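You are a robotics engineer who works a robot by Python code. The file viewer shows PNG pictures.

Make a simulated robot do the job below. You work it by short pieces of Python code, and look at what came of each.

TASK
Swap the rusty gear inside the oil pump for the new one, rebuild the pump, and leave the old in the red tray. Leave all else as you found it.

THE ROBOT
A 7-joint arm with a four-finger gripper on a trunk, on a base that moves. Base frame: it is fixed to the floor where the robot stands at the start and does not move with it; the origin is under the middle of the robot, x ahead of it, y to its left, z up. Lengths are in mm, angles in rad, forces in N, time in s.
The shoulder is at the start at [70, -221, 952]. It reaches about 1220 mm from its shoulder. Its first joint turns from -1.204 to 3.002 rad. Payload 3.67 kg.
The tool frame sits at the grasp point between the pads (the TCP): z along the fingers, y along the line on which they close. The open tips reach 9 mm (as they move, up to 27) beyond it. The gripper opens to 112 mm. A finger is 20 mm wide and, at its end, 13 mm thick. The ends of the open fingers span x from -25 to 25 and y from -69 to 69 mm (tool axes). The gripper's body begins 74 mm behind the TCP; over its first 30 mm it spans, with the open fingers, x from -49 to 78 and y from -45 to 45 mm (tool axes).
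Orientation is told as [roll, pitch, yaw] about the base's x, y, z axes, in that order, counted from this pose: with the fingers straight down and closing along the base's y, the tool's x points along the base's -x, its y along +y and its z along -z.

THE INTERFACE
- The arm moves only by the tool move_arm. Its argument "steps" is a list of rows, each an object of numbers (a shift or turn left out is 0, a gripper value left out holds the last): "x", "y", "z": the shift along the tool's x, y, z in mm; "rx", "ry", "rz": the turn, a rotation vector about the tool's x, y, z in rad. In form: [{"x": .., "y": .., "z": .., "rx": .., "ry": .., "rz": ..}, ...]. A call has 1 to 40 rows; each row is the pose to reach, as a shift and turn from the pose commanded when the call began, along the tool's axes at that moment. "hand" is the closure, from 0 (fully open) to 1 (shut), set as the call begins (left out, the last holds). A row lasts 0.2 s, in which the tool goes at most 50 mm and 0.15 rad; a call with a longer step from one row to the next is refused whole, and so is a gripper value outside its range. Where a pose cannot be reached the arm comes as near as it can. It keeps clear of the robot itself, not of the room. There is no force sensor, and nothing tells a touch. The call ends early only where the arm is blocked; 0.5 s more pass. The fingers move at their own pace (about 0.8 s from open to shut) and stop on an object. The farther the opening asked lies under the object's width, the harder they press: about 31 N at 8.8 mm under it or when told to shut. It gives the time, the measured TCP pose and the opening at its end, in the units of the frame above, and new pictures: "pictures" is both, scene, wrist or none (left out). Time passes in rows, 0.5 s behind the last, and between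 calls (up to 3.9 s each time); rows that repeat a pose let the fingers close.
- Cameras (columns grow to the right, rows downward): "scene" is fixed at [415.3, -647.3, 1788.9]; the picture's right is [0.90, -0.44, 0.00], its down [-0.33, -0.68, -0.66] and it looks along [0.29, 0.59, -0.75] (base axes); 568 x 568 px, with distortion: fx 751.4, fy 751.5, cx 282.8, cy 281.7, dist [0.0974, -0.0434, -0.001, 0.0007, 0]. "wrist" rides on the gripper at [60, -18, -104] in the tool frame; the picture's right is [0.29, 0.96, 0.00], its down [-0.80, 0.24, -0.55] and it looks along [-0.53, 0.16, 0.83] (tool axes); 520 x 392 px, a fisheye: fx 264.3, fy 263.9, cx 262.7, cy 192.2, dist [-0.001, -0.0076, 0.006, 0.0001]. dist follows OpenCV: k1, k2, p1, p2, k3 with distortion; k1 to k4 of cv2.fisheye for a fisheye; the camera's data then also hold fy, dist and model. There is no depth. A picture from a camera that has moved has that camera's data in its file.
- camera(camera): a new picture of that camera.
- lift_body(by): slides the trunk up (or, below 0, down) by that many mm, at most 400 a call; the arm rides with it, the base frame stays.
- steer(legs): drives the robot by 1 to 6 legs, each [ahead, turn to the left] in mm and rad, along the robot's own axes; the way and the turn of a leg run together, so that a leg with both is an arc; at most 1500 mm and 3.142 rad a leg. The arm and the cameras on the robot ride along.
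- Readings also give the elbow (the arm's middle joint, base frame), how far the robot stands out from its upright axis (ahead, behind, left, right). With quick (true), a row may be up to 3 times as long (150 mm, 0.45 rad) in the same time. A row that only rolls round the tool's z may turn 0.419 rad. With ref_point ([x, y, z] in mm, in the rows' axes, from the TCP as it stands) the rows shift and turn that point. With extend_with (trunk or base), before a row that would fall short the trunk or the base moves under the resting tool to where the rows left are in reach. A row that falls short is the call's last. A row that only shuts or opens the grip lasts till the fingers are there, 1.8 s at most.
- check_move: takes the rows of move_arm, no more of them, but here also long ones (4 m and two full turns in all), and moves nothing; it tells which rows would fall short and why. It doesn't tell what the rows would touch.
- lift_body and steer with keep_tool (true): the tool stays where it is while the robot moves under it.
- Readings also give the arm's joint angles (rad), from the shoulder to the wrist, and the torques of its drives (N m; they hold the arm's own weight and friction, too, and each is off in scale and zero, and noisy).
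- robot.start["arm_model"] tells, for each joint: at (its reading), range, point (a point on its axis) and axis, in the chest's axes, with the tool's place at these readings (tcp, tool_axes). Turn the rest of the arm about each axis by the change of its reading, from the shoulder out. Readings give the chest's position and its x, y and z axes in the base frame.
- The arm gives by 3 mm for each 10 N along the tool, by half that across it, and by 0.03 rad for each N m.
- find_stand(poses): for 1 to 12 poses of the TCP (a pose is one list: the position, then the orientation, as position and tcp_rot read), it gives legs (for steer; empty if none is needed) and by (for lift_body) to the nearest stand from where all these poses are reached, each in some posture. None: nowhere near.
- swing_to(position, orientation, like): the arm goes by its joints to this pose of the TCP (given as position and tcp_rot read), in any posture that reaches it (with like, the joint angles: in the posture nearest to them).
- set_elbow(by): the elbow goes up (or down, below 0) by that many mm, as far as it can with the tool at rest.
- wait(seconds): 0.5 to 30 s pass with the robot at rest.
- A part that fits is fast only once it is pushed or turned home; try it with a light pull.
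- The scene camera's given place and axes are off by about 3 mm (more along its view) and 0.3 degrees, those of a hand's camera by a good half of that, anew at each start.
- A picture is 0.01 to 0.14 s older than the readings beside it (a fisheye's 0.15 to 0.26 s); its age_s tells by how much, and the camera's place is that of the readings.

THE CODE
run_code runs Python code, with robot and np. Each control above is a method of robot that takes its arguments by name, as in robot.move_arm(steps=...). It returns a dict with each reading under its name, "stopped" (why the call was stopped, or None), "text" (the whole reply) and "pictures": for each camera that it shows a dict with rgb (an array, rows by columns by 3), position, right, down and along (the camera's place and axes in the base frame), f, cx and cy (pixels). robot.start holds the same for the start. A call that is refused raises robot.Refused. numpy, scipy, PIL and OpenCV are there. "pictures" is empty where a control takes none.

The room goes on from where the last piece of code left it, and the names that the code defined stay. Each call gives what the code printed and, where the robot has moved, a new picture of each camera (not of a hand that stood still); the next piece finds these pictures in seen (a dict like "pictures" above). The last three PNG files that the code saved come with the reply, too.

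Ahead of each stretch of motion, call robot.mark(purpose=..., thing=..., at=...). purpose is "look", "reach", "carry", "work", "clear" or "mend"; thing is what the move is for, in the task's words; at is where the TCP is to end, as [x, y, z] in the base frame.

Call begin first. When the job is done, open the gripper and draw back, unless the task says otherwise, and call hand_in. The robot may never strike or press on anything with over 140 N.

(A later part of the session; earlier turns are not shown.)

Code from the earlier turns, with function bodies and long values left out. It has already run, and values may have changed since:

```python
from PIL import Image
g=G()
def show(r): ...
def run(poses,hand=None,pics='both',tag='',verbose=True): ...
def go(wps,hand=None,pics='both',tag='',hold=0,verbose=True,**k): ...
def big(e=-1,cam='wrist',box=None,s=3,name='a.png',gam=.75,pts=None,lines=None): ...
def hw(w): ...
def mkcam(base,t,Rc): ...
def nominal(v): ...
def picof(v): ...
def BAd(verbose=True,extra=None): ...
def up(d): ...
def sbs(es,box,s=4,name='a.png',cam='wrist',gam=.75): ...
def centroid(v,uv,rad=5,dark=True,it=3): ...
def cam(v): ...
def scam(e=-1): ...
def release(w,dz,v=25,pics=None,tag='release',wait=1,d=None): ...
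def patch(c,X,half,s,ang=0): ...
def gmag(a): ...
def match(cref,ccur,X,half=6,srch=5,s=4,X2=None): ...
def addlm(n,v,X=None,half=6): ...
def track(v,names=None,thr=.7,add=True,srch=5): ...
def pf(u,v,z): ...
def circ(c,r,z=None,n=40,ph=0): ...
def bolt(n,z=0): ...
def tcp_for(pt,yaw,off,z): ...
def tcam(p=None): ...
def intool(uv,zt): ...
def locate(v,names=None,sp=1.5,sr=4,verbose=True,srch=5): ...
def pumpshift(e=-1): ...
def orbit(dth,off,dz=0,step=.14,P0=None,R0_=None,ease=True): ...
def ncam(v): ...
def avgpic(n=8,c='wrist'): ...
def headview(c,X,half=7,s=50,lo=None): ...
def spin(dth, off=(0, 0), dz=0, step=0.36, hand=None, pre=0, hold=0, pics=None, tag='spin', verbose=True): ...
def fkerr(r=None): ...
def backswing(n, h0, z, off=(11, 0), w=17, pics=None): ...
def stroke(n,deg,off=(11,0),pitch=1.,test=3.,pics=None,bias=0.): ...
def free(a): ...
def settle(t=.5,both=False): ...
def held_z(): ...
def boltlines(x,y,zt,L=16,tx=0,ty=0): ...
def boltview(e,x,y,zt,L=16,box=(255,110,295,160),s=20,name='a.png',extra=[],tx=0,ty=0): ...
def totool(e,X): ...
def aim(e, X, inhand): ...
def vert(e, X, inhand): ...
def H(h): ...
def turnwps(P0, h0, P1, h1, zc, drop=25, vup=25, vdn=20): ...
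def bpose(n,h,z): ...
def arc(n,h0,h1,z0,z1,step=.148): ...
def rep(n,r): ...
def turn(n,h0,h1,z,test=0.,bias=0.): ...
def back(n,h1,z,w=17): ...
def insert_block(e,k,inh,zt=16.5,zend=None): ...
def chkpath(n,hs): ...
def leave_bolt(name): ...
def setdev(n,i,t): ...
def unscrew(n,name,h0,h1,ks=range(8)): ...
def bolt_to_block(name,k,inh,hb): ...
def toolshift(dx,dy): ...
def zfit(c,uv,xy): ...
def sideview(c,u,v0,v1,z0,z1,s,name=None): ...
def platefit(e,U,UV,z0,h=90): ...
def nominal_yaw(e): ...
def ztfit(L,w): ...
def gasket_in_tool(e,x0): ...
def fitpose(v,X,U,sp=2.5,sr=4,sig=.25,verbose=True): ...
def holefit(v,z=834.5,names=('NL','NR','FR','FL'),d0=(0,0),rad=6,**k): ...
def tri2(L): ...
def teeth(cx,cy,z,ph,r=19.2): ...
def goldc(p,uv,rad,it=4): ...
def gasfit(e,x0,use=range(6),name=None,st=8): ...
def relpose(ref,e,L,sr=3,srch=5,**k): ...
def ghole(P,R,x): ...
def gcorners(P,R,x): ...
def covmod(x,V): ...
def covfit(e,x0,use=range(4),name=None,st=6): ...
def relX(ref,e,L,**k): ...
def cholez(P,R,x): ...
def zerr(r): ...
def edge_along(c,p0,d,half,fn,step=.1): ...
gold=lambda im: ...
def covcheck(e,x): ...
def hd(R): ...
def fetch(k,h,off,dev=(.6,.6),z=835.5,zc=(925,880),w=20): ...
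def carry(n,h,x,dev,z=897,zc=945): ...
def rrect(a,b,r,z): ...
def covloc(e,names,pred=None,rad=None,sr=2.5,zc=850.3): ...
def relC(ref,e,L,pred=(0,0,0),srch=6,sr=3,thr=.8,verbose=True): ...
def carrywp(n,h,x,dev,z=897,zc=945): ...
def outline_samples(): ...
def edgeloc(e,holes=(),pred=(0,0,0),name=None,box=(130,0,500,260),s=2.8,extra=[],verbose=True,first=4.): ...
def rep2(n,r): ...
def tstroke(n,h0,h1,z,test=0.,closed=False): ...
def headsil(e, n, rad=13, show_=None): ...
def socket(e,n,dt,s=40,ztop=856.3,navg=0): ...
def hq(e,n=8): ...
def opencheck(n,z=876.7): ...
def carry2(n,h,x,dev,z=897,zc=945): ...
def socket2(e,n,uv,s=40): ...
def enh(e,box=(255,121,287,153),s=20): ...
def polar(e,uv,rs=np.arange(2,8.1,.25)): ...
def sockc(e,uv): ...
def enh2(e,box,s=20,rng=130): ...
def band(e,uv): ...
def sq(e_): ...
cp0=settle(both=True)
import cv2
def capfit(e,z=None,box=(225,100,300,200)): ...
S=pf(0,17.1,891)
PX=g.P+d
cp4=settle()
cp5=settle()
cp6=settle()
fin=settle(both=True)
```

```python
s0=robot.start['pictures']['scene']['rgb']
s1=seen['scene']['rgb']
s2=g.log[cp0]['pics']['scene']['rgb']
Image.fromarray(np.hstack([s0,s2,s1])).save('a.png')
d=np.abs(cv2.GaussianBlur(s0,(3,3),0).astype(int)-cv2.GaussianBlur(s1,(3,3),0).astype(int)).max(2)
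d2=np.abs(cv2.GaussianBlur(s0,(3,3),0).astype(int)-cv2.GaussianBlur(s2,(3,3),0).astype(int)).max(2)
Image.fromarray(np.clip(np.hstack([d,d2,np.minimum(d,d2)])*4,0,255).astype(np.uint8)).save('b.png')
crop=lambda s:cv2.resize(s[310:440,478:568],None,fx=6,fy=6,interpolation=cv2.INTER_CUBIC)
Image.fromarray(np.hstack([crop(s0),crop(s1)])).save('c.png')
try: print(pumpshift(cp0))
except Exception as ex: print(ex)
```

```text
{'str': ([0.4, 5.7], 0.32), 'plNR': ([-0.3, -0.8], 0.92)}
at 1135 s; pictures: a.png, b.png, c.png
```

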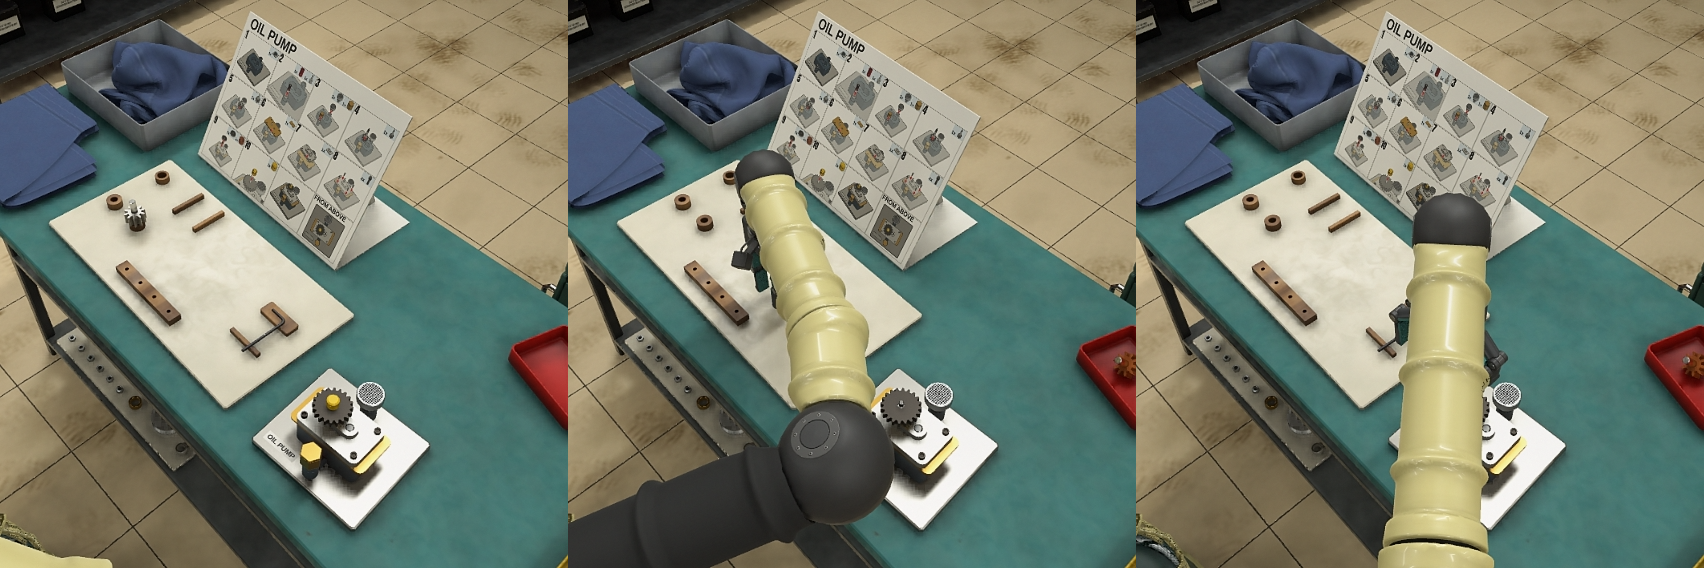

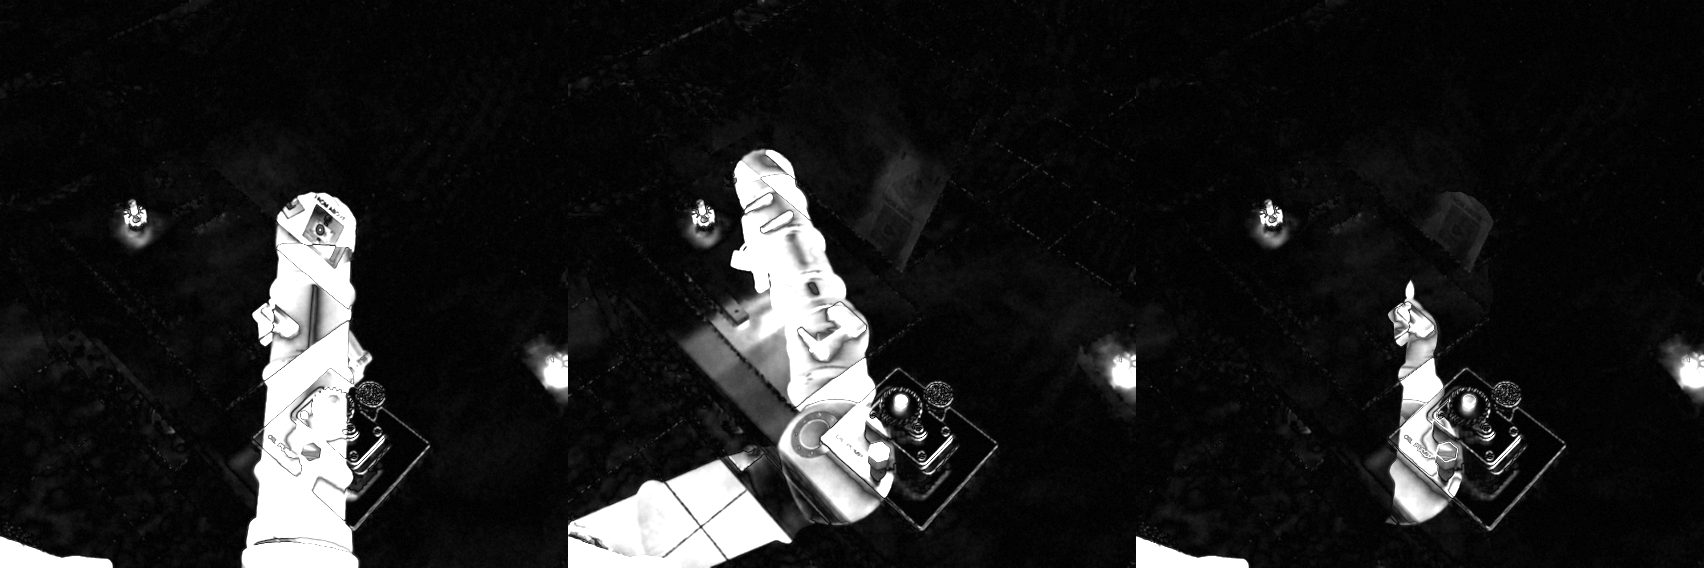

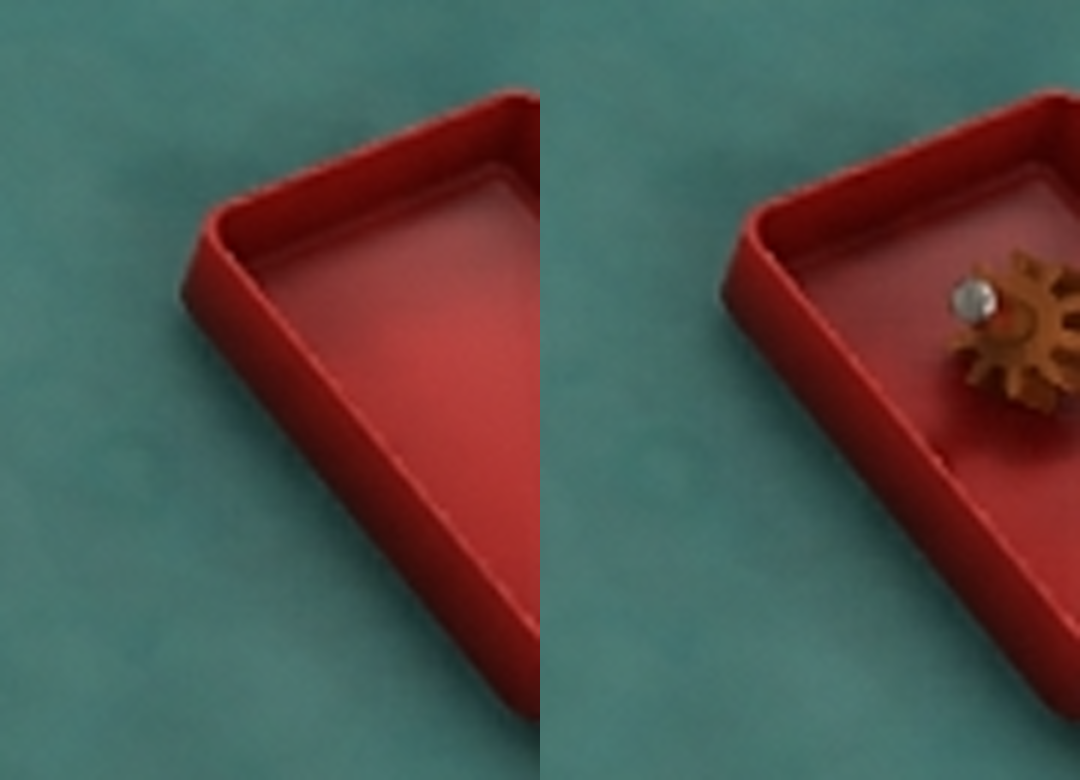

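Request:
hand_in()

```text
Handed in.
```

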